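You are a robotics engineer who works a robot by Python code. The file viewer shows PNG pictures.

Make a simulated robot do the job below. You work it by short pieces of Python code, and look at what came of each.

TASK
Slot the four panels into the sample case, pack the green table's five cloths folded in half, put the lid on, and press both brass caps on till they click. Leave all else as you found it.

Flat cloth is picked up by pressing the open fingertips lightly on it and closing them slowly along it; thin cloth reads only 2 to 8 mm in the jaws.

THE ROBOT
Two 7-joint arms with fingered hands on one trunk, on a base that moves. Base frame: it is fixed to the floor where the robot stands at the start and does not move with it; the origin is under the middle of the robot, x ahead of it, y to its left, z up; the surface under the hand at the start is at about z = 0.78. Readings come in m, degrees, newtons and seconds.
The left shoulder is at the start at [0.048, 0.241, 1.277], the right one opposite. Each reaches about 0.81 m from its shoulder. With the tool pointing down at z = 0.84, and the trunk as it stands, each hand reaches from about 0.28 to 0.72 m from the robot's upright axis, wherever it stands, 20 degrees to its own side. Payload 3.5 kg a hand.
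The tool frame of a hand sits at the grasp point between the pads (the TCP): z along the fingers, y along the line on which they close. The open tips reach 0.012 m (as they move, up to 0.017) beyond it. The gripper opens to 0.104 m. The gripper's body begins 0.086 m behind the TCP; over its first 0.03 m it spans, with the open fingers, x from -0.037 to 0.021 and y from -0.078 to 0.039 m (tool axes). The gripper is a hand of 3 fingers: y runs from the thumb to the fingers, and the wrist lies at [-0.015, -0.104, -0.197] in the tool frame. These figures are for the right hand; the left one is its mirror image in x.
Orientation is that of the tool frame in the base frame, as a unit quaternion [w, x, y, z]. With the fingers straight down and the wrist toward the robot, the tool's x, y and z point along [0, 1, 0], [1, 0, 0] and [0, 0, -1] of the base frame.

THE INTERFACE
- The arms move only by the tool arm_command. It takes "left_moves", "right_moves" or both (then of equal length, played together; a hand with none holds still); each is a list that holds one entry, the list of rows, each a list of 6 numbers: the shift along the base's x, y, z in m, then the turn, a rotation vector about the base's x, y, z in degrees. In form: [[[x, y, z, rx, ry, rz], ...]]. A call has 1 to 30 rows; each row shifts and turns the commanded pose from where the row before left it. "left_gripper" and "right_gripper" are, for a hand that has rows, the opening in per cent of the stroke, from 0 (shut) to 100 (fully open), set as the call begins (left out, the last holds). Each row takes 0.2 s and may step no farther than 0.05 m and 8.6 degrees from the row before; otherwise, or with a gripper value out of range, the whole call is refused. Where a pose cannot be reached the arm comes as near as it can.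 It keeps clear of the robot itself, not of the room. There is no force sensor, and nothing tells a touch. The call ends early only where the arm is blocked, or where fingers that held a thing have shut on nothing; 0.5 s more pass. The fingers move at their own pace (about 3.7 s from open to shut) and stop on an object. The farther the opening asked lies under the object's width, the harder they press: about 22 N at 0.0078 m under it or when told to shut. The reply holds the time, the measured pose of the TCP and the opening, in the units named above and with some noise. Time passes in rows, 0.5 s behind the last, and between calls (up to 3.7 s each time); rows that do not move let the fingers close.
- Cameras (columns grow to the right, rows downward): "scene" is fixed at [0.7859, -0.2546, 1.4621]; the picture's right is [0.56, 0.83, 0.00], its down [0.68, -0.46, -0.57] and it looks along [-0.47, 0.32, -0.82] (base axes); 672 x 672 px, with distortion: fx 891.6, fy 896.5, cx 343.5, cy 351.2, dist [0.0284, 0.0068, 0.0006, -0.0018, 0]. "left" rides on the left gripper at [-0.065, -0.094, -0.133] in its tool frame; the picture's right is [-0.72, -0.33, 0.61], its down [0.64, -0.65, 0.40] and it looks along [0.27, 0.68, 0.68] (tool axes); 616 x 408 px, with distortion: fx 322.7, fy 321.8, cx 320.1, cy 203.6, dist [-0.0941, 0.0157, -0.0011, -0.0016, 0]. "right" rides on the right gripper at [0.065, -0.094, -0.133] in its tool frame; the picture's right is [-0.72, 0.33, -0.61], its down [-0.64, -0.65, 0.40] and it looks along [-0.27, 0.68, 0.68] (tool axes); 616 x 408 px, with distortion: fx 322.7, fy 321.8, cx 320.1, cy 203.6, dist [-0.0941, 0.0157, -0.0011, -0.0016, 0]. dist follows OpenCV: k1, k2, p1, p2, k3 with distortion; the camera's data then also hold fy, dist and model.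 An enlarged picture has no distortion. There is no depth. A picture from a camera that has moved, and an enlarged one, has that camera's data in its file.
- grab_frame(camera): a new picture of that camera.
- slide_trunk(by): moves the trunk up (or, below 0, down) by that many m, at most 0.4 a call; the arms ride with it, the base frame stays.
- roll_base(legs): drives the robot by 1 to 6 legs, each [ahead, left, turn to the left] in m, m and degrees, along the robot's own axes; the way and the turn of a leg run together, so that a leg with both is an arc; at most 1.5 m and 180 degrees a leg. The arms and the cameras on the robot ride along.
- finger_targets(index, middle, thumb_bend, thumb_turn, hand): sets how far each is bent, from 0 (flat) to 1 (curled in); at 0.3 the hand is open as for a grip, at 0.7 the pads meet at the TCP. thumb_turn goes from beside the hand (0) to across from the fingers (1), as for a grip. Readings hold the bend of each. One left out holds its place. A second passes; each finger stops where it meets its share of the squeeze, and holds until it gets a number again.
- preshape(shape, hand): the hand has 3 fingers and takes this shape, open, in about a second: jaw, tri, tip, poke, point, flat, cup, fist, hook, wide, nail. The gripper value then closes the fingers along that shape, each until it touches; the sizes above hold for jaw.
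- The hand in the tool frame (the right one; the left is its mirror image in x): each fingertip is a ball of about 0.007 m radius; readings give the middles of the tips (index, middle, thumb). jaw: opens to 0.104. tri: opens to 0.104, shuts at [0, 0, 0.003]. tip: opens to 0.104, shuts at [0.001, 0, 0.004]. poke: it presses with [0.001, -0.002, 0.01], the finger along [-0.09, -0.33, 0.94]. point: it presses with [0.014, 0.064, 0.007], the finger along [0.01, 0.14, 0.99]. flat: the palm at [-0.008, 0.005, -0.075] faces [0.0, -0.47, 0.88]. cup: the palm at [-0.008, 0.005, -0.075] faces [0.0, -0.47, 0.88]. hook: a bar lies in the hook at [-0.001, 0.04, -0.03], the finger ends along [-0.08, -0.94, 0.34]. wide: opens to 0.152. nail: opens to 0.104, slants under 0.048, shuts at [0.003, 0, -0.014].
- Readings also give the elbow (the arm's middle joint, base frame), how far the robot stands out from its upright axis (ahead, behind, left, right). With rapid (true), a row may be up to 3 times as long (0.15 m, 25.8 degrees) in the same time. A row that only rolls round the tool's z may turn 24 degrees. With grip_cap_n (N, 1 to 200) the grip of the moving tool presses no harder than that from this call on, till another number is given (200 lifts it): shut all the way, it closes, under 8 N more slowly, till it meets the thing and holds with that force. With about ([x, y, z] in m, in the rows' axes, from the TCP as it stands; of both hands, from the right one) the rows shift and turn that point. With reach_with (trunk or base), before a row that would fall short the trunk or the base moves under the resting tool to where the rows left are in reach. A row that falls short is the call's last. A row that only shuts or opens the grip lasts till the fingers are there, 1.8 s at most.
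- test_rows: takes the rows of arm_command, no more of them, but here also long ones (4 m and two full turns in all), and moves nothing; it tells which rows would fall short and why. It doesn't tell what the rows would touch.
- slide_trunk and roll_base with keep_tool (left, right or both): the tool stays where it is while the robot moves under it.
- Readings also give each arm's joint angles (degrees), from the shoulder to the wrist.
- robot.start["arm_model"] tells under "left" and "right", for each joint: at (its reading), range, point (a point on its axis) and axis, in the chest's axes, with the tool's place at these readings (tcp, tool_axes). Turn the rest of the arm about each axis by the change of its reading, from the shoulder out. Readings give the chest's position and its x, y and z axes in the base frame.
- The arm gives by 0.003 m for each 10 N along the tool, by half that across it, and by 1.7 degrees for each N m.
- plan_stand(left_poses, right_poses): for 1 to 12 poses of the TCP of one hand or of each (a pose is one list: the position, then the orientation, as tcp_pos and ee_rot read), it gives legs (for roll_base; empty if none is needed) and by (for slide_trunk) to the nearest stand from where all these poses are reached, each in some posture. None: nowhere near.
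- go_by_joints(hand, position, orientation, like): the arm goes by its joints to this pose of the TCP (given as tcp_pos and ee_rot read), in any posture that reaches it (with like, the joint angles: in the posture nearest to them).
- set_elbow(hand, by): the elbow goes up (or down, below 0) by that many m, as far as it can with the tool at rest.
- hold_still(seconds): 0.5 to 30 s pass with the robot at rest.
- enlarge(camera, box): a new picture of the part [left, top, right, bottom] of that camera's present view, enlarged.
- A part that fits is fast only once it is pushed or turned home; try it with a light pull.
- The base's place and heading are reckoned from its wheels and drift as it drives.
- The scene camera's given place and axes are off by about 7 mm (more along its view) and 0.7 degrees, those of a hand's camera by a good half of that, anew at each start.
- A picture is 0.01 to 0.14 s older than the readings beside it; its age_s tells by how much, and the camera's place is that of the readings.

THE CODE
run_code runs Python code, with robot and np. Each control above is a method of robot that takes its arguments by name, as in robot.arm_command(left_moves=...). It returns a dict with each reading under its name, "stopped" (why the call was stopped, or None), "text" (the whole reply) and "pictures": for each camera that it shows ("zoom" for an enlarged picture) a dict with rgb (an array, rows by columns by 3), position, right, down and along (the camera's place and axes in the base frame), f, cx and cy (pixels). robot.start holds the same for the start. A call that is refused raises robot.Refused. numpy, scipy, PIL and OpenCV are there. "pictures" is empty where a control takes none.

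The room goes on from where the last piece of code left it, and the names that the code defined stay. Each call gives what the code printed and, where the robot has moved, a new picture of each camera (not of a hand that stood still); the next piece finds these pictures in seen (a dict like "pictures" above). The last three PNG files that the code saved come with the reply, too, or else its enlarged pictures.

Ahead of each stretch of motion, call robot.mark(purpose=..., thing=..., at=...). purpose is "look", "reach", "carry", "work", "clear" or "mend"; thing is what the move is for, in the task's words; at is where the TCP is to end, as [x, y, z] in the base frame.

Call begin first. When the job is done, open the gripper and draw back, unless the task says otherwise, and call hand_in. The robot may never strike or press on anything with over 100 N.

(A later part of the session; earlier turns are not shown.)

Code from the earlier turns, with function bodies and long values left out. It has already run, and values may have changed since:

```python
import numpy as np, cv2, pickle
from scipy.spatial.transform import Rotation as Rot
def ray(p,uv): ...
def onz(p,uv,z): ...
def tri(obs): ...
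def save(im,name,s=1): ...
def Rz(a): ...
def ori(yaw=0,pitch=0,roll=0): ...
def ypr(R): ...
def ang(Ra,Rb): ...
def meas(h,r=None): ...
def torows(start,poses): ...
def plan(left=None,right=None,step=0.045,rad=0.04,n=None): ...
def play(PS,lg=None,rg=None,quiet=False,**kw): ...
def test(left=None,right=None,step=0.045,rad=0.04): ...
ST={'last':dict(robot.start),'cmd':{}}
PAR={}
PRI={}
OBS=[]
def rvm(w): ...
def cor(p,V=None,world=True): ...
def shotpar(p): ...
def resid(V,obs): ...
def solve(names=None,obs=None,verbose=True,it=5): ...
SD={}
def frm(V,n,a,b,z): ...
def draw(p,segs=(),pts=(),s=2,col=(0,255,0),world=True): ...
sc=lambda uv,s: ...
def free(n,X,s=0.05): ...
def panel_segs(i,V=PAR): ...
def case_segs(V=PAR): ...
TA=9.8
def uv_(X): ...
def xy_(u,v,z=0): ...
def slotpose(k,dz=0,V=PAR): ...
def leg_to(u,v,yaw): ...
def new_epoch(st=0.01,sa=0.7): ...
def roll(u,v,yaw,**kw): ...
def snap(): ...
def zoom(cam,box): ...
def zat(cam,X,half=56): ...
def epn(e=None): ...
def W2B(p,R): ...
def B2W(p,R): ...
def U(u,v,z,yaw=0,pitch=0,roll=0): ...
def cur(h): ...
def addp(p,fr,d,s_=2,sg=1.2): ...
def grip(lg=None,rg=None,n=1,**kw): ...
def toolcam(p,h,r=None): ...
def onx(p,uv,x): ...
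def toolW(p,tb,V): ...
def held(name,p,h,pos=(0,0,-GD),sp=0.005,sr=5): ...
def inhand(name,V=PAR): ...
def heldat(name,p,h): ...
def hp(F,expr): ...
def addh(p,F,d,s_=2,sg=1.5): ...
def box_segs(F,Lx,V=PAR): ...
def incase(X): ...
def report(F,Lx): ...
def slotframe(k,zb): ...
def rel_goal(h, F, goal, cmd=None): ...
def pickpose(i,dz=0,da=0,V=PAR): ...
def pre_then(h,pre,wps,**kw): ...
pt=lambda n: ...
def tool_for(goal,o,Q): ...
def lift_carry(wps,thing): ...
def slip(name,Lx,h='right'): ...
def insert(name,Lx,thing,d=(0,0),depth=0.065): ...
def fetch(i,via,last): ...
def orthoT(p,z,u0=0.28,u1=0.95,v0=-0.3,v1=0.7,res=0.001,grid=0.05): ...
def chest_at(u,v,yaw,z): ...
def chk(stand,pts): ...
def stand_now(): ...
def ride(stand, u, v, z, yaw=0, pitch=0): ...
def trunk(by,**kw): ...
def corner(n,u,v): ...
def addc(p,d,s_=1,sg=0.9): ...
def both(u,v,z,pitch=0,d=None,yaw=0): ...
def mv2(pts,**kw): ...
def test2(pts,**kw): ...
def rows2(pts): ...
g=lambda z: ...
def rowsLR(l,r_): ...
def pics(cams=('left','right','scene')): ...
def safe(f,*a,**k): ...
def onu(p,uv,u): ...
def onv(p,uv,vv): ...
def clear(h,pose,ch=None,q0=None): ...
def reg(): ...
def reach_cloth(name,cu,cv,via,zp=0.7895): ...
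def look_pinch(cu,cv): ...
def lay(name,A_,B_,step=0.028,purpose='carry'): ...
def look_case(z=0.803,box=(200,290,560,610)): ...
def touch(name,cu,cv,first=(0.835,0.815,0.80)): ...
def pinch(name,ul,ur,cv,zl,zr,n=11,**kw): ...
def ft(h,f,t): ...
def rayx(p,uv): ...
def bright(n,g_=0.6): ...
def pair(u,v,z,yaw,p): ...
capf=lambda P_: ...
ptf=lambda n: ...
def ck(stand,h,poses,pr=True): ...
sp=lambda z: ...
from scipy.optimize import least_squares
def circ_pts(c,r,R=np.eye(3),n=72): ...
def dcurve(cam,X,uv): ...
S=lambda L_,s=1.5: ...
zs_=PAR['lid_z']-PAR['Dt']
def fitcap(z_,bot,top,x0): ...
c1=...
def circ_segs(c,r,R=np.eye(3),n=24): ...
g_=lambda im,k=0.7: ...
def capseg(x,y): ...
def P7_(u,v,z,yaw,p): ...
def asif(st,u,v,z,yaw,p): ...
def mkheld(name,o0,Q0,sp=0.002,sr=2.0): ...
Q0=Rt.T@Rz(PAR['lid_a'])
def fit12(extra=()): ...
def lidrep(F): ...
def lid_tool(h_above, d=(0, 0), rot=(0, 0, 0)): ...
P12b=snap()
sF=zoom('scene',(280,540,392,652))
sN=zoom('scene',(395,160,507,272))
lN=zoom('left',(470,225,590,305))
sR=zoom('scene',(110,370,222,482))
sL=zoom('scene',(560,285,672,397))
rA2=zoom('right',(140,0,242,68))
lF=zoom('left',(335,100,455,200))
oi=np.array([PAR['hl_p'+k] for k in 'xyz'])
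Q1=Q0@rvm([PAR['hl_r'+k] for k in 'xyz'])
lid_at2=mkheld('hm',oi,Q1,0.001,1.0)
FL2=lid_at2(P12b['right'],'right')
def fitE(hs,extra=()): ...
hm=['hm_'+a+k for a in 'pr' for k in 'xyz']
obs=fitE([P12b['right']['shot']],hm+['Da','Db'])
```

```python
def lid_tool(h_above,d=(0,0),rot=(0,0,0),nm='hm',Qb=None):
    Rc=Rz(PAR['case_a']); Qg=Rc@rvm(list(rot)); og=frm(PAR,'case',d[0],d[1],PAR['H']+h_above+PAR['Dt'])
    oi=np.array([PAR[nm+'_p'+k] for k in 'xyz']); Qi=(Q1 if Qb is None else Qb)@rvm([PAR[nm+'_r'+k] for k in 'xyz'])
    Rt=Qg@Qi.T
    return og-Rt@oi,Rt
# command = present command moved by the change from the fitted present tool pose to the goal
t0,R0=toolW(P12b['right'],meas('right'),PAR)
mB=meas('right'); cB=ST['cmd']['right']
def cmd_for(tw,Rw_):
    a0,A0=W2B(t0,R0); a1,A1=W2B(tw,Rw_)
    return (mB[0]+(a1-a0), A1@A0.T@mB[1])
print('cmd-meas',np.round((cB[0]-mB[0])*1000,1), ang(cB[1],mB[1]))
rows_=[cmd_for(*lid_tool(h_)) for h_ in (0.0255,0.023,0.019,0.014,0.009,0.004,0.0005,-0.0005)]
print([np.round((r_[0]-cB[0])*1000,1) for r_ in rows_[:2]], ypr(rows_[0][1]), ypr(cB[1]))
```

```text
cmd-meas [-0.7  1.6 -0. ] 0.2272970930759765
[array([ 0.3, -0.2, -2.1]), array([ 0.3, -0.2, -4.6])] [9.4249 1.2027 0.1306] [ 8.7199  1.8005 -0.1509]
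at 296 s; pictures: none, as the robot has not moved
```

```python
def cmd_for(tw,Rw_):
    a0,A0=W2B(t0,R0); a1,A1=W2B(tw,Rw_)
    return (cB[0]+(a1-a0), A1@A0.T@cB[1])
rows_=[cmd_for(*lid_tool(h_)) for h_ in (0.0255,0.023,0.019,0.014,0.009,0.004,0.0005,-0.0005)]
print([np.round((r_[0]-cB[0])*1000,1) for r_ in rows_[:2]])
safe(play,{'right':rows_})
sF=zoom('scene',(280,540,392,652)); sN=zoom('scene',(395,180,507,292)); lN=zoom('left',(470,225,590,305))
save(sF['rgb'],'a.png'); save(sN['rgb'],'b.png'); save(g_(lN['rgb'],0.8),'c.png',1.5)
```

```text
[array([-0.4,  1.4, -2.1]), array([-0.4,  1.4, -4.6])]
t 297.9 stopped: None base [0.0711, 0.0456, 19.6] chest [0.0748, 0.0482, 1.428]
  left [0.3937 0.1999 0.9702] ypr [4.1 2.  0.3] w 0.0096 err mm [ 0.2 -1.6 -0.1] deg 0.3 J [14.3, 19.0, -57.6, 108.8, -6.5, -71.8, 47.3] elb [0.063, 0.38, 1.146]
  right [ 0.4847 -0.0125  0.8844] ypr [ 9.3  1.3 -0.1] w 0.018 err mm [ 0.5 -1.4  0.5] deg 0.3 J [2.2, 27.7, -42.4, 98.3, -13.4, -59.8, 64.7] elb [0.243, -0.278, 1.152]
at 298 s; pictures: scene, right, a.png, b.png, c.png
```

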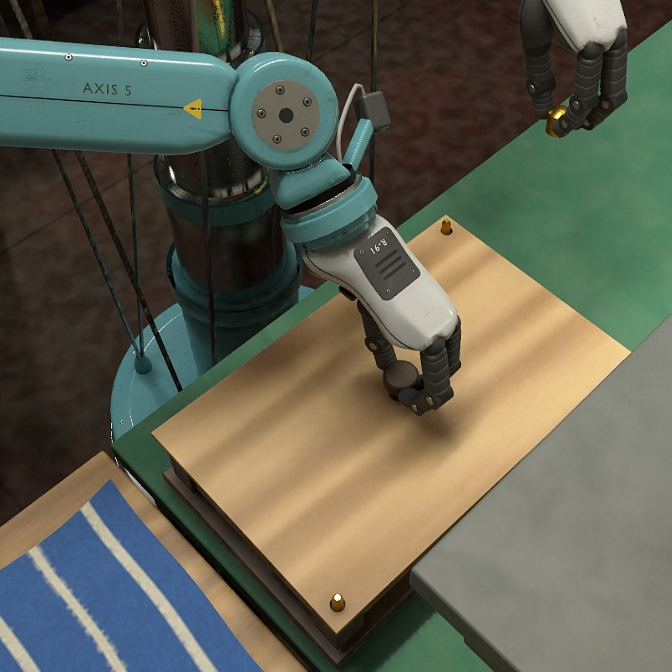

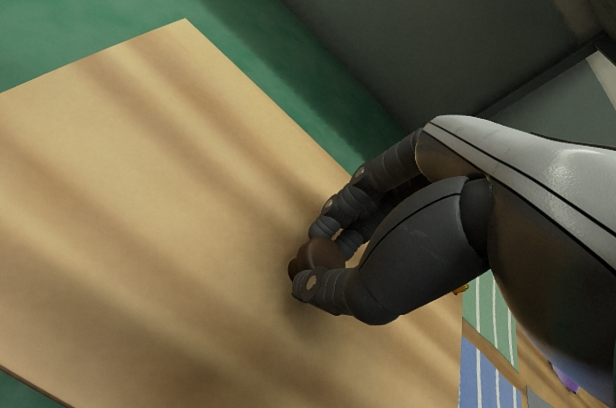

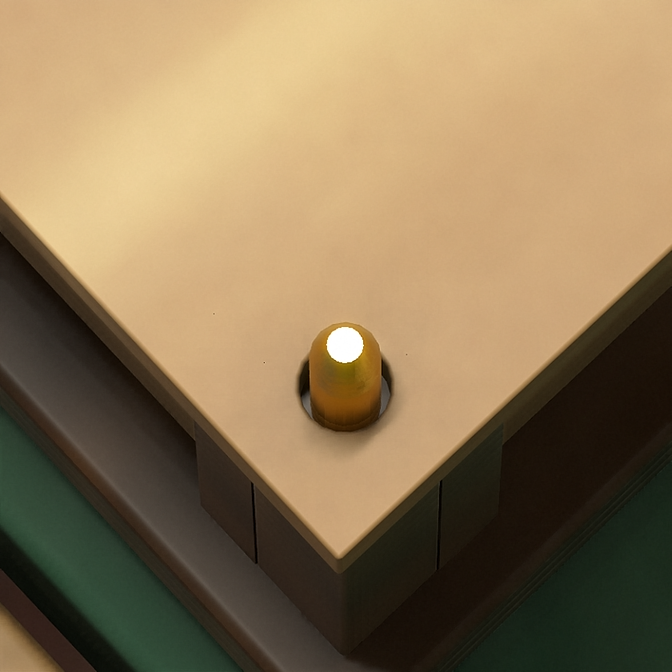

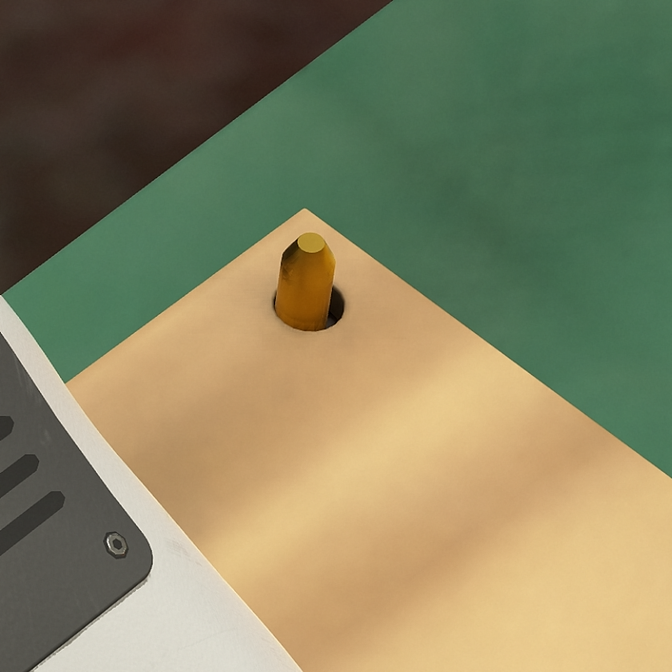

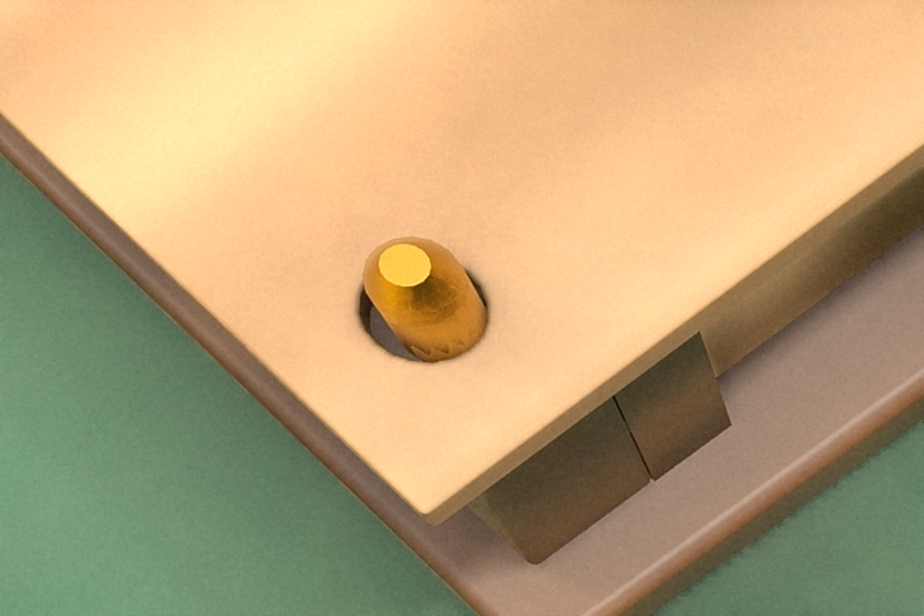

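```python
sC=zoom('scene',(505,65,617,177)); lC=zoom('left',(280,222,382,290))
save(sC['rgb'],'a.png',1.5); save(g_(lC['rgb'],0.6),'b.png',1.5)
for nm,z_,uv,s_ in [('FR',sF,(345,392),1),('NL',sN,(309,305),1)]:
    pin=frm(PAR,'case',PAR['A']*(1 if nm=='FR' else -1),PAR['B']*(-1 if nm=='FR' else 1),0)
    for h_ in (0.0056,0.0076):
        print(nm,h_,np.round((onz(cor(z_),uv,PAR['case_z']+PAR['H']+h_)-pin)[:2]*1000,1))
X,e=tri([(cor(sN),(309,305)),(cor(lN),sc((424,310),1.5))]); print('NL hole top z above case top',X[2]-PAR['case_z']-PAR['H'],e)
X,e=tri([(cor(sN),(311.5,242.5)),(cor(lN),sc((404,264),1.5))]); print('pin top',X-frm(PAR,'case',-PAR['A'],PAR['B'],PAR['H']+PAR['pin']),e)
```

```text
FR 0.0056 [ 0.2 -0.2]
FR 0.0076 [ 0.8 -0.6]
NL 0.0056 [-0.   1.4]
NL 0.0076 [1.3 0.1]
NL hole top z above case top 0.005470577751857927 [[-1.6, 0.1], [-2.0, -0.1]]
pin top [-0.0004  0.0005 -0.0008] [[-0.3, 0.0], [-0.4, -0.0]]
at 298 s; pictures: a.png, b.png
```

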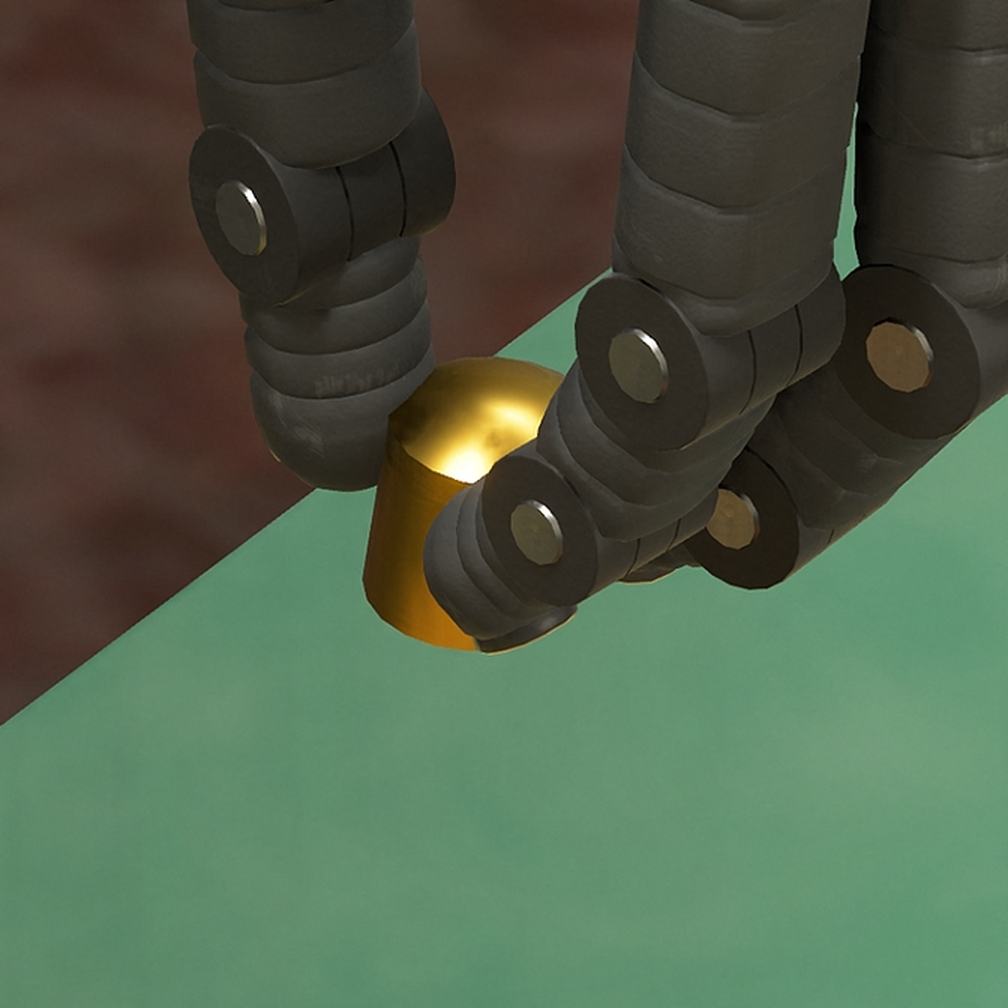

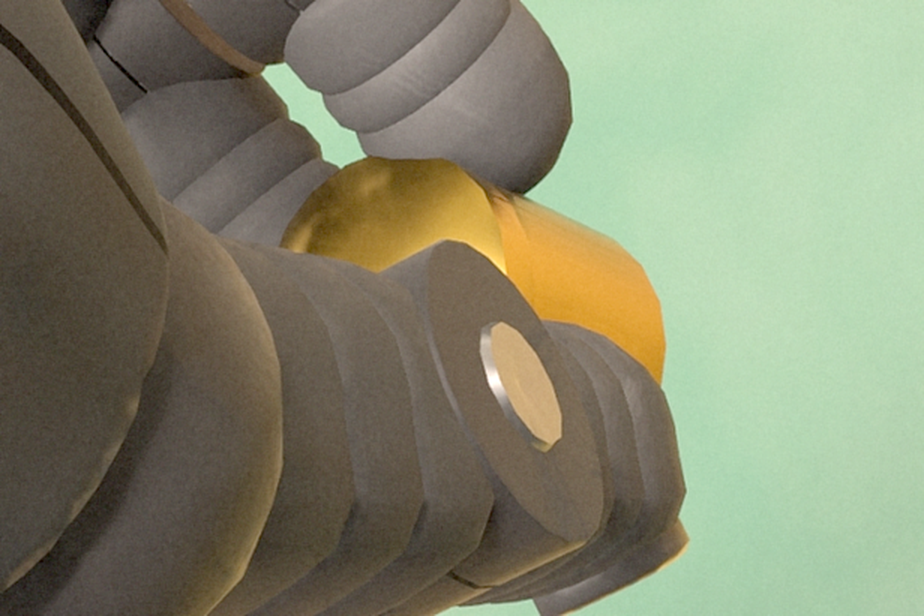

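```python
RC,HC=0.0094,0.0179
def fit_held_cap(h,views,x0,shotp,prior=(0.002,3.0)):
    # views: [(pic, bottom rim pts, top rim pts)], x: bottom centre in the tool frame + tilt about tool x,y
    t,R_=toolW(shotp,meas(h),PAR)
    def pose(x):
        Q=R_@rvm([x[3],x[4],0])@np.diag([1,-1,-1.0]); return t+R_@x[:3],Q
    def f(x):
        o,Q=pose(x); out=[]
        for p_,bot,top in views:
            cam=cor(p_); d=np.array(x[5:7]) if p_['cam']=='scene' else np.zeros(2)
            off=np.array([d[0],d[1],0])
            if len(bot): out+=list(dcurve(cam,circ_pts(o+off,RC,Q),bot))
            if len(top): out+=list(dcurve(cam,circ_pts(o+off+Q[:,2]*HC,RC,Q),top))
        out=list(np.array(out)/1.5)
        return np.array(out+list((x[:3]-x0[:3])/prior[0])+list((x[3:5]-x0[3:5])/prior[1])+list(x[5:7]/0.0005))
    s=least_squares(f,np.r_[x0,0,0],x_scale=[1e-3]*3+[1,1]+[1e-3]*2)
    o,Q=pose(s.x)
    print('cap in tool (mm)',np.round(s.x[:3]*1000,2),'tilt',np.round(s.x[3:5],1),'scene off',np.round(s.x[5:]*1000,2),'res',np.round(s.fun[:-7]*1.5,1))
    print(' axis in uv',np.round(np.degrees(Rz(-TA)@Q[:,2])[:2],1))
    return s.x,o,Q
shotpar(lC)
vs=[(sC,S([(362,585),(369,603),(393,629),(434,646),(478,652)]),S([(388,428),(404,453),(437,474),(470,483)])),
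    (lC,S([(615,240),(643,268),(660,305),(665,345),(661,385)]),S([(462,170),(485,195),(499,230),(506,270)]))]
xc,oc,Qc=fit_held_cap('left',vs,np.array([0.0025,0.0035,0.0142,-2,0]),lC)
save(draw(sC,circ_segs(oc,RC,Qc)+circ_segs(oc+Qc[:,2]*HC,RC,Qc),(),1.5),'a.png')
save(draw(lC,circ_segs(oc,RC,Qc)+circ_segs(oc+Qc[:,2]*HC,RC,Qc),(),1.5),'b.png')
```

```text
cap in tool (mm) [ 2.63  4.16 15.43] tilt [-3.4 -1. ] scene off [0.22 0.43] res [-0.   0.8 -0.2 -0.  -0.7 -0.2  0.1  0.1  0.6  0.3 -0.1 -0.3  0.  -0.2  0.  -0.4  0.5 -0.2]
 axis in uv [-5.4  1.1]
at 298 s; pictures: a.png, b.png
```

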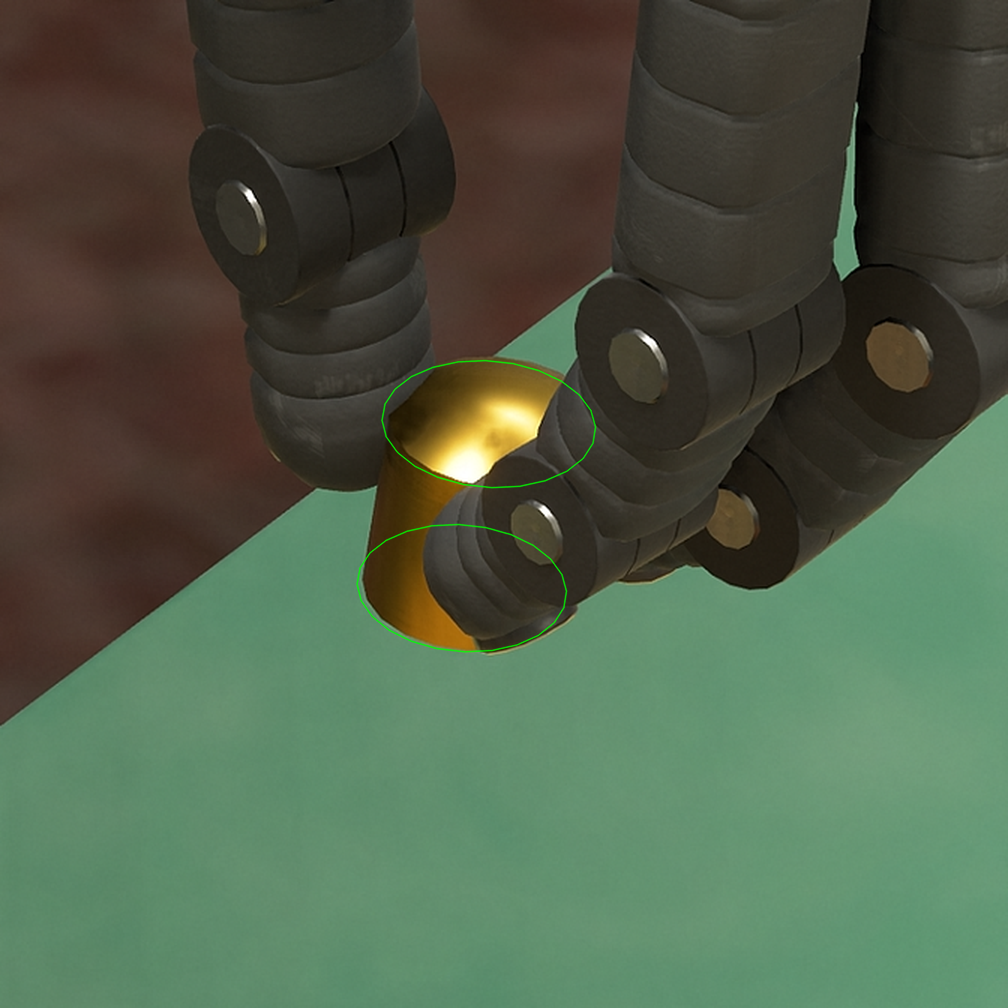

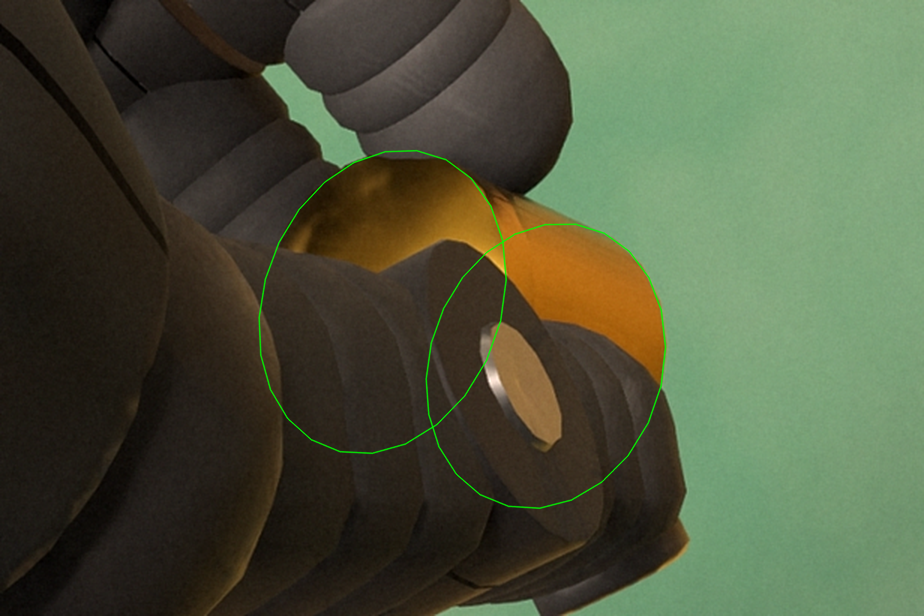

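```python
xc,oc,Qc=fit_held_cap('left',vs,np.array([0.0025,0.0035,0.015,0,0]),lC,prior=(0.003,8))
for h in ('left','right'):
    ST['cmd'][h]=(ST['cmd'][h][0]+np.array([0.00035,-0.0015,0]),ST['cmd'][h][1])
PIN={'NL':frm(PAR,'case',-PAR['A'],PAR['B'],PAR['H']+PAR['Dt']),'FR':frm(PAR,'case',PAR['A'],-PAR['B'],PAR['H']+PAR['Dt'])}
def cap_tool(x,pin,h_above,yaw,d=(0,0)):
    Qi=rvm([x[3],x[4],0])@np.diag([1,-1,-1.0])     # cap axes in the tool
    R0_=ori(TA+yaw,0,0); ax=R0_@Qi[:,2]
    w=np.cross(ax,[0,0,1]); Rt=Rot.from_rotvec(w/np.linalg.norm(w)*np.arcsin(np.linalg.norm(w))).as_matrix()@R0_
    return PIN[pin]+np.array([d[0],d[1],h_above])-Rt@x[:3],Rt
tL=W2B(*cap_tool(xc,'NL',0.022,-8)); print(ypr(tL[1]))
cp1=uv_([c1[0],c1[1],zs_]); print(cp1, cur('right'))
u0,v0,z0=cur('right')[0]
Rpre=[U(u0,v0,z0+d,0,1.3) for d in (0.0,0.0005,0.003,0.012,0.028)]
Rw=[U(0.50,-0.08,1.02,3,6),U(0.54,-0.04,1.165,7,8),U(0.70,0.012,1.17,10,4),U(cp1[0]-0.001,cp1[1]+0.002,1.142,10,2)]
Lw=[W2B(*cap_tool(xc,'NL',0.05,-8,(0.003,0.012))),tL]
keep=dict(ST['cmd']); ST['cmd']=dict(keep,right=Rpre[-1])
PR=plan(None,Rw,step=0.042); ST['cmd']=keep
PRr=Rpre+list(PR['right'])
PL=plan(Lw,None,n=len(PRr)-5)
PS={'left':[keep['left']]*5+list(PL['left']),'right':PRr}
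print(len(PS['left']),len(PS['right']))
rr=robot.test_rows(left_moves=[torows(keep['left'],PS['left'])],right_moves=[torows(keep['right'],PS['right'])]) if False else test(Lw,Rpre[-1:]+Rw)
```

```text
cap in tool (mm) [ 2.65  4.21 15.47] tilt [-3.5 -1. ] scene off [0.17 0.45] res [-0.1  0.8 -0.1  0.  -0.6 -0.2  0.1  0.1  0.5  0.3 -0.  -0.3  0.  -0.2 -0.1 -0.5  0.5 -0.2]
 axis in uv [-5.5  1.2]
[ 1.3277 -3.5178  1.0123]
[0.7481 0.0176 1.1022] (array([ 0.4814, -0.0911,  0.8836]), array([ 0.0886,  1.0519, -0.0339]))
18 18
13 rows: every row is in reach
left fingertips at the last pose, as now bent (base frame): [[0.383, 0.111, 0.895], [0.384, 0.128, 0.894], [0.359, 0.116, 0.897]]
right fingertips at the last pose, as now bent (base frame): [[0.742, 0.151, 1.139], [0.747, 0.135, 1.14], [0.713, 0.134, 1.139]]
at 298 s; pictures: scene
```

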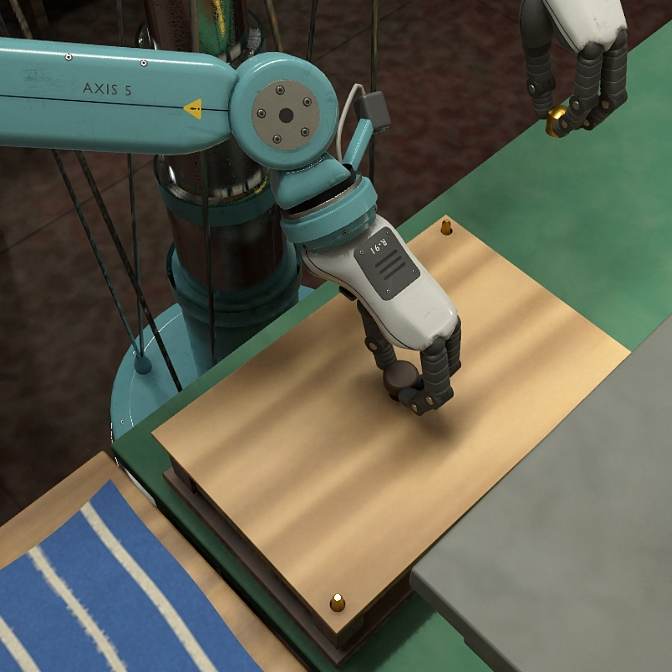

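```python
PS={'left':[keep['left']]+PS['left'],'right':[PS['right'][0]]+PS['right']}
robot.mark(purpose='reach',thing='the second brass cap; the first goes to its pin',at=list(map(float,PS['right'][-1][0])))
safe(play,PS,None,38)
P13=pics()
sC=zoom('scene',(395,165,507,277)); lC=zoom('left',(280,222,400,302)); rC=zoom('right',(240,238,342,306))
save(sC['rgb'],'a.png',1.5); save(g_(lC['rgb'],0.7),'b.png',1.5)
save(draw(rC,circ_segs((c1[0],c1[1],zs_),RC)+circ_segs((c1[0],c1[1],zs_+HC),RC),(),1.5),'c.png')
```

```text
t 302.8 stopped: None base [0.071, 0.0456, 19.6] chest [0.0746, 0.0481, 1.4287]
  left [0.3699 0.1156 0.9001] ypr [ 1.4 -3.4  0.9] w 0.0096 err mm [0.1 0.1 0.3] deg 0.2 J [11.5, 6.7, -64.1, 91.1, -13.4, -67.3, 50.2] elb [0.072, 0.313, 1.133]
  right [0.7292 0.1392 1.1428] ypr [19.2  2.1 -0. ] w 0.0391 err mm [ 0.3 -0.3  0.5] deg 0.2 J [57.1, 6.8, -34.8, 60.2, 15.6, -71.6, 27.8] elb [0.429, -0.1, 1.28]
at 303 s; pictures: scene, right, left, a.png, b.png, c.png
```

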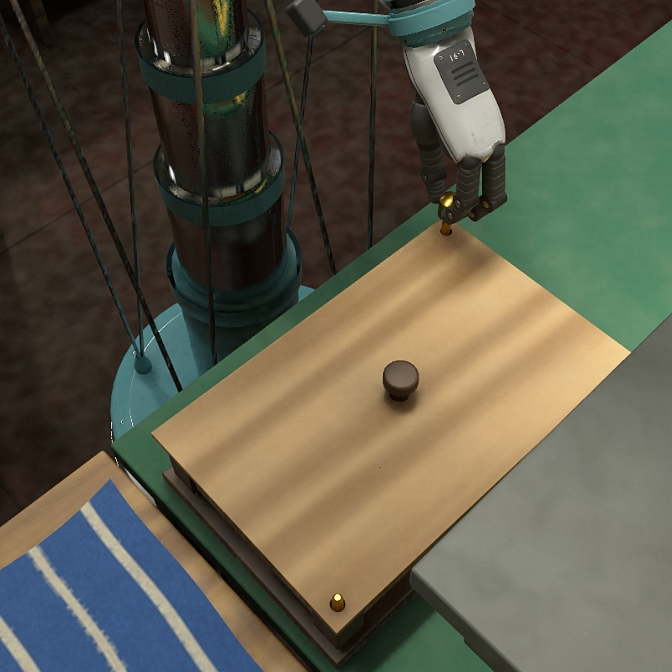

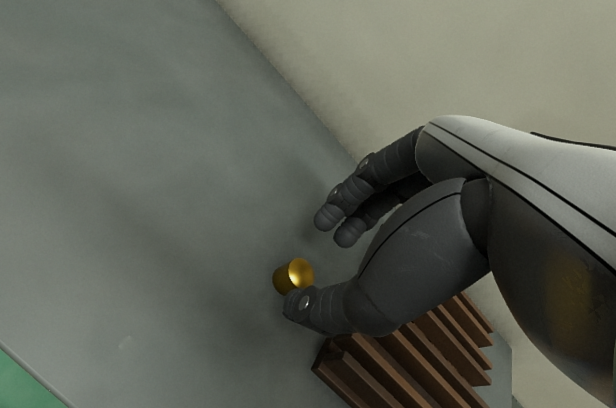

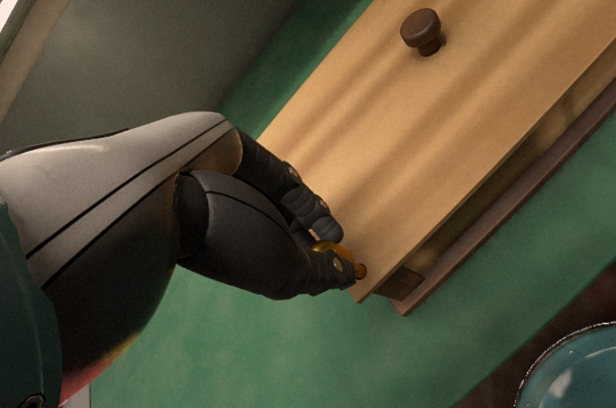

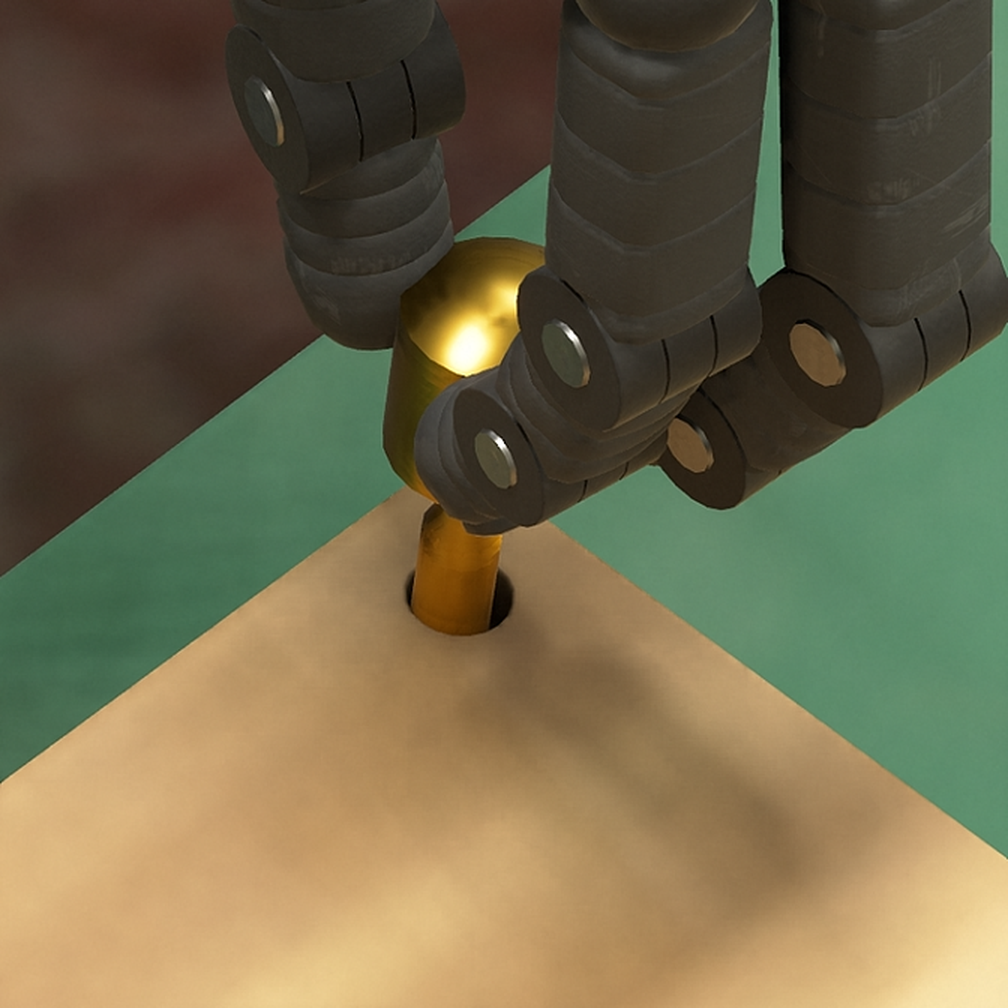

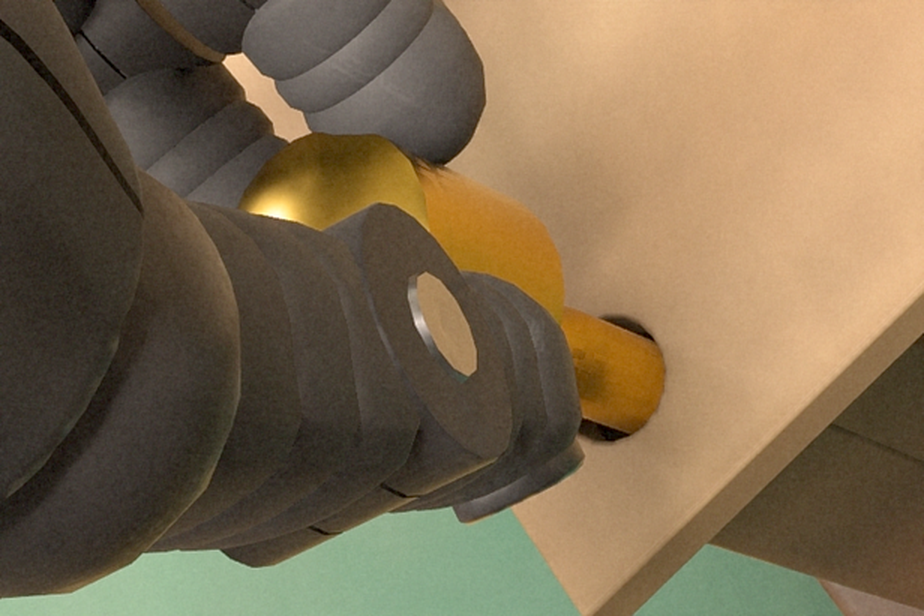

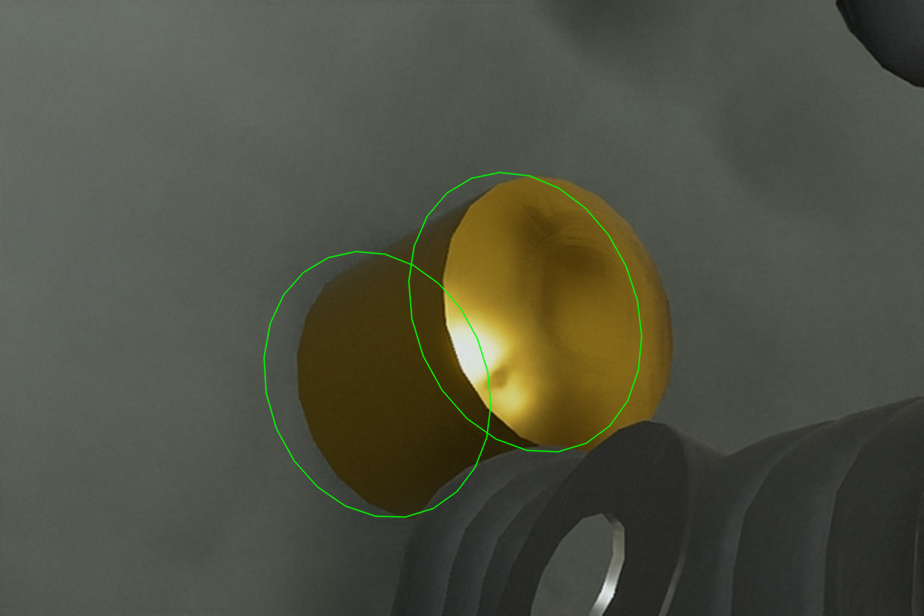

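```python
def sil(cam,c,r,uv,axis=np.array([0,0,1.0])):
    # distance (px) of picture points from the silhouette of a cylinder
    out=[]
    for p_ in uv:
        d=ray(cam,p_); d=d/np.linalg.norm(d); n=np.cross(d,axis); n/=np.linalg.norm(n)
        dist=np.linalg.norm(c-cam['position'])
        out.append((abs(n@(c-cam['position']))-r)/dist*cam['f'])
    return np.array(out)
def fit_cap_pin(h,pin,views,x0,shotp,prior=(0.001,2.0),pr=True):
    t,R_=toolW(shotp,meas(h),PAR)
    def pose(x):
        Q=R_@rvm([x[3],x[4],0])@np.diag([1,-1,-1.0]); return t+R_@x[:3],Q
    def f(x):
        o,Q=pose(x); d=np.r_[x[5:7],0]; out=[]   # d: true place of the hand less the reckoned one
        for p_,bot,top,ps in views:
            cam=cor(p_); sc_=p_['cam']=='scene'
            oo=o+d if sc_ else o; pp_=PIN[pin] if sc_ else PIN[pin]-d
            if sc_: oo=oo+np.r_[x[7:9],0]; pp_=pp_+np.r_[x[7:9],0]
            if len(bot): out+=list(dcurve(cam,circ_pts(oo,RC,Q),bot))
            if len(top): out+=list(dcurve(cam,circ_pts(oo+Q[:,2]*HC,RC,Q),top))
            if len(ps): out+=list(sil(cam,pp_+[0,0,0.004],0.004,ps))
        return np.r_[np.array(out)/1.0,(x[:3]-x0[:3])/prior[0],(x[3:5]-x0[3:5])/prior[1],x[5:7]/0.002,x[7:9]/0.0005]
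    s=least_squares(f,np.r_[x0[:5],0,0,0,0],x_scale=[1e-3]*3+[1,1]+[1e-3]*4)
    o,Q=pose(s.x); off=o+np.r_[s.x[5:7],0]-PIN[pin]
    if pr:
        print('in tool',np.round(s.x[:3]*1000,2),np.round(s.x[3:5],1),'hand err',np.round(s.x[5:7]*1000,2),'scene',np.round(s.x[7:]*1000,2),'res',np.round(s.fun[:-9],1))
        print(' cap bottom rel. pin at lid top (world mm)',np.round(off*1000,2),'axis',np.round(np.degrees(Q[:2,2]),1))
    return s.x,off,Q
shotpar(lC)
vs=[(sC,S([(384,440),(390,466),(410,488),(432,500)]),S([(400,318),(413,347),(440,367),(470,376)]),S([(420,540),(412,605),(500,545),(491,618)])),
    (lC,S([(520,204),(544,228),(559,260),(564,295),(561,325)]),S([(392,143),(412,166),(423,197),(428,228)]),S([(570,309),(610,323),(650,340),(588,420),(628,432)]))]
xL,off,Qc=fit_cap_pin('left','NL',vs,xc,lC)
c1n,e=fitcap(rC,S([(297,370),(304,318),(326,284),(302,410),(320,451),(360,495),(398,513)]),S([(443,285),(452,235),(470,205),(495,185),(447,330),(470,385),(495,415),(530,441)]),c1); print(c1n,e)
cp1=uv_([c1n[0],c1n[1],zs_]); print(cp1)
```

```text
in tool [ 2.59  3.75 14.79] [-3.4 -0.6] hand err [ 1.04 -0.12] scene [-0.15  0.19] res [ 1.1 -0.5 -0.3  0.4  0.2 -1.2 -0.4  1.4 -0.1 -0.6 -1.   0.1  0.3  0.2 -0.2 -0.4 -0.6 -0.6 -0.5  0.9  0.6 -1.5  0.2  0.1  0.3 -1.2]
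 cap bottom rel. pin at lid top (world mm) [ 0.73 -0.12 23.02] axis [-0.  -0.2]
[0.7362 0.1431 0.0094 0.0179] [ 0.4 -0.6  0.3 -0.3 -0.   0.1  0.5  0.8  0.2 -0.  -0.3 -0.1 -0.5 -0.1 -0.3]
[0.7498 0.0157 1.1022]
at 303 s; pictures: none, as the robot has not moved
```

```python
cL=ST['cmd']['left']; Rwb=W2B(np.zeros(3),np.eye(3))[1]
base_xy=cL[0]-Rwb@np.r_[off[:2],0]; zL0=cL[0][2]-off[2]   # command at which the cap would just stand on the lid
hs=[0.019,0.015,0.011,0.007,0.003,0.0,-0.001]
Lrows=[(np.r_[base_xy[:2],zL0+h_],cL[1]) for h_ in hs]
d_=Rz(10)@np.array([0.003,-0.0023,0]); gR=(cp1[0]-d_[0],cp1[1]-d_[1])
Rrows=[U(gR[0],gR[1],z_,10,2) for z_ in (1.139,1.134,1.128,1.122,1.118,1.1162,1.1162)]
robot.mark(purpose='work',thing='the first brass cap onto its pin',at=list(map(float,Lrows[-1][0])))
safe(play,{'left':Lrows,'right':Rrows},None,31)
print(ST['last']['left_fingertips'])
sC=zoom('scene',(395,175,507,287)); lC=zoom('left',(280,222,400,302)); rC=zoom('right',(255,222,357,290))
save(sC['rgb'],'a.png',1.5); save(g_(lC['rgb'],0.7),'b.png',1.5); save(rC['rgb'],'c.png',1.2)
```

```text
t 304.5 stopped: None base [0.071, 0.0457, 19.6] chest [0.0742, 0.0482, 1.4288]
  left [0.3692 0.1158 0.8779] ypr [ 1.4 -3.3  0.9] w 0.0093 err mm [0.1 0.2 2.1] deg 0.2 J [11.0, 6.0, -64.2, 86.0, -14.8, -62.8, 51.6] elb [0.071, 0.309, 1.133]
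  right [0.7285 0.1373 1.1167] ypr [19.2  2.1 -0. ] w 0.031 err mm [-0.1 -0.   0.2] deg 0.2 J [55.1, 6.7, -35.1, 58.3, 14.7, -68.0, 28.0] elb [0.424, -0.101, 1.271]
[[-0.0052, 0.0141, 0.003], [0.012, 0.014, 0.0036], [0.0, -0.0101, 0.0034]]
at 304 s; pictures: scene, right, left, a.png, b.png, c.png
```

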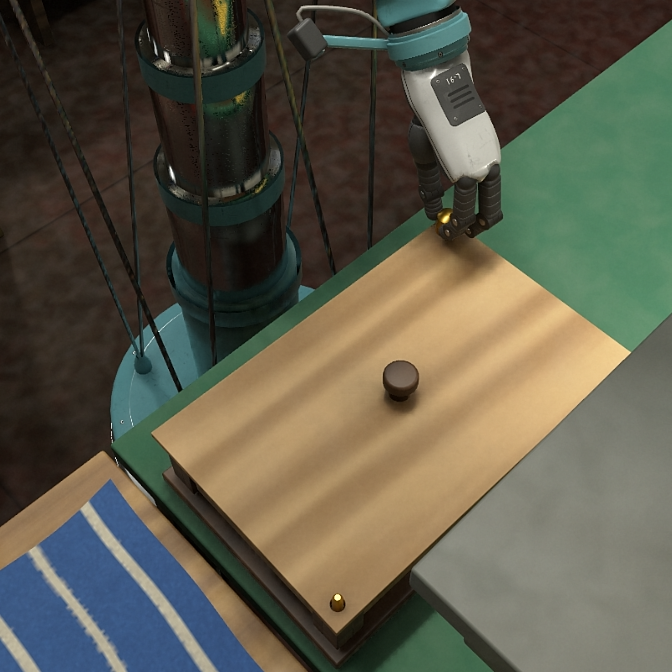

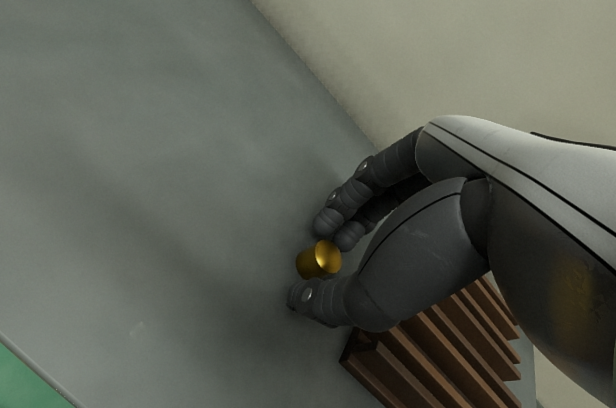

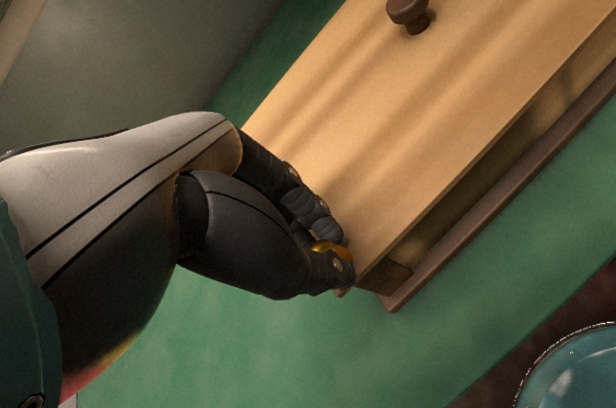

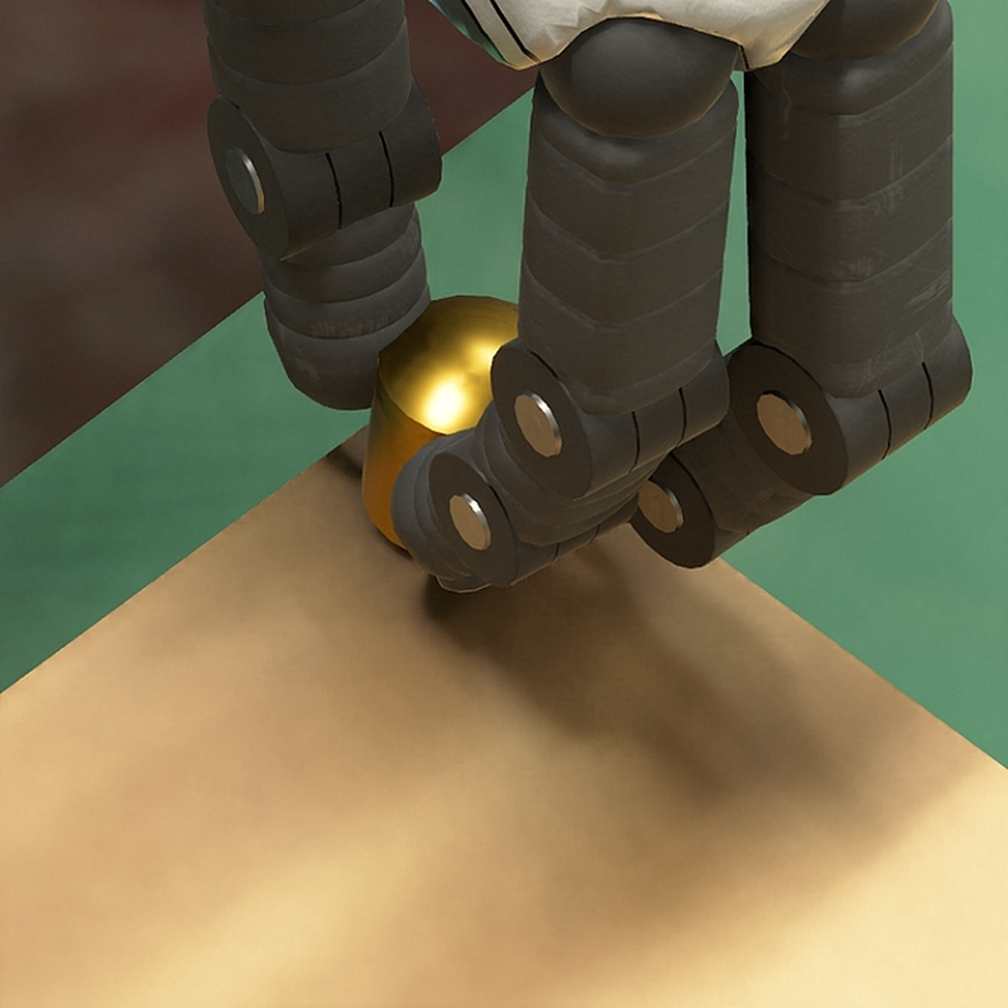

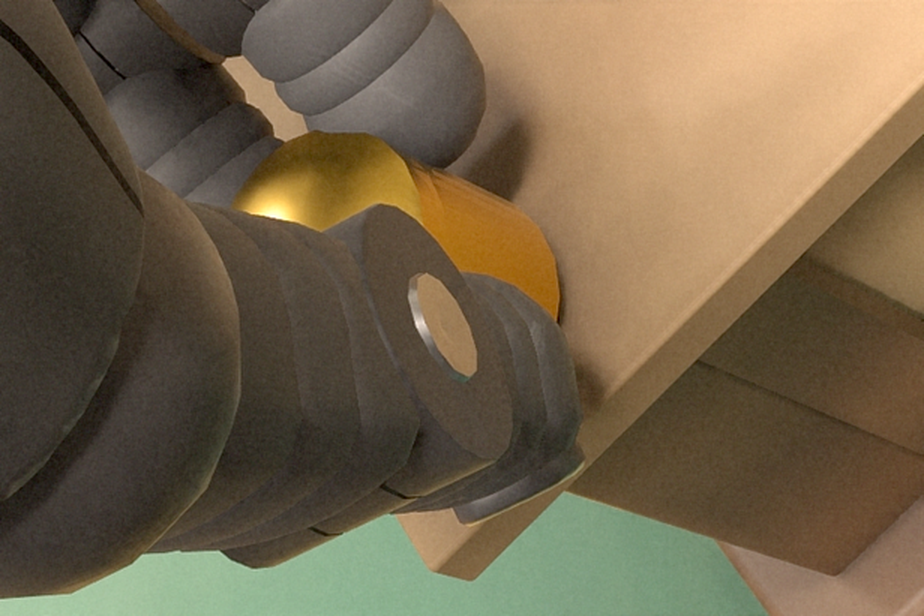

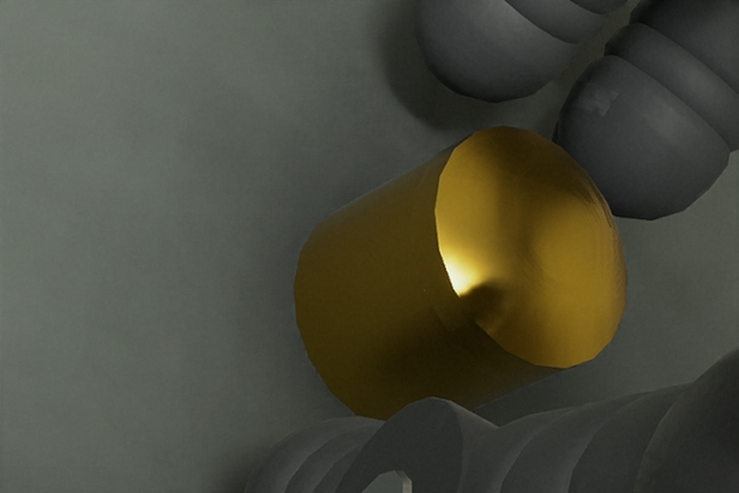

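```python
vs=[(sC,S([(362,495),(367,516),(386,538),(405,550)]),S([(378,372),(391,402),(417,424),(445,434)]),[]),
    (lC,S([(514,203),(539,227),(553,260),(558,295),(556,318)]),S([(388,142),(407,166),(418,197),(421,224)]),[])]
def cap_height(pic,bot,top,pin):
    cam=cor(pic)
    def f(x):
        c=PIN[pin]+np.array([x[0],x[1],x[2]])
        return np.r_[dcurve(cam,circ_pts(c,RC),bot) if len(bot) else [],dcurve(cam,circ_pts(c+[0,0,HC],RC),top) if len(top) else [],x[:2]/0.0003]
    s=least_squares(f,[0,0,0.001],x_scale=1e-3); return np.round(s.x*1000,2),np.round(s.fun,1)
print(cap_height(sC,vs[0][1],vs[0][2],'NL'))
robot.mark(purpose='reach',thing='the second brass cap',at=list(map(float,Rrows[-1][0])))
ft('right',0.65,0.72)
Lrows=[(np.r_[base_xy[:2],zL0+h_],cL[1]) for h_ in (-0.0025,-0.004,-0.0055,-0.006,-0.006)]
Rrows=[U(gR[0],gR[1],1.1162+d,10,2) for d in (0.003,0.009,0.018,0.028,0.034)]
robot.mark(purpose='work',thing='the first brass cap: press it home',at=list(map(float,Lrows[-1][0])))
safe(play,{'left':Lrows,'right':Rrows})
print(ST['last']['left_fingertips'],ST['last']['right_fingertips'])
sC=zoom('scene',(395,175,507,287)); lC=zoom('left',(280,222,400,302)); rC=zoom('right',(255,222,357,290))
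save(sC['rgb'],'a.png',1.5); save(g_(lC['rgb'],0.7),'b.png',1.5); save(g_(rC['rgb'],0.7),'c.png',1.5)
```

```text
(array([0.08, 0.09, 2.28]), array([ 0.5, -0.6, -0.1,  0.3,  0.5, -0.2, -0.5,  0.5,  0.3,  0.3]))
right t 305.7 None w 0.0071 [0.63, 0.62, 0.71, 1.0] [[0.0056, 0.0146, 0.0054], [-0.0123, 0.0156, 0.0063], [0.0018, -0.0066, 0.003]] ez 0.5
t 307.2 stopped: None base [0.071, 0.0456, 19.6] chest [0.0739, 0.0481, 1.4287]
  left [0.3698 0.1151 0.8756] ypr [ 1.4 -3.2  0.8] w 0.0084 err mm [ 0.7 -0.5  4.8] deg 0.4 J [11.0, 5.8, -64.2, 85.3, -15.2, -62.1, 51.8] elb [0.071, 0.307, 1.132]
  right [0.7285 0.1367 1.1515] ypr [19.2  2.1 -0. ] w 0.0074 err mm [-0.1 -0.6  1. ] deg 0.2 J [57.3, 7.1, -34.1, 61.5, 15.7, -73.0, 27.4] elb [0.431, -0.102, 1.281]
[[-0.0049, 0.0121, 0.0026], [0.012, 0.014, 0.0036], [0.0, -0.0101, 0.0034]] [[0.0053, 0.014, 0.0056], [-0.0121, 0.0162, 0.0053], [-0.0003, -0.0086, 0.0028]]
at 307 s; pictures: scene, right, a.png, b.png, c.png
```

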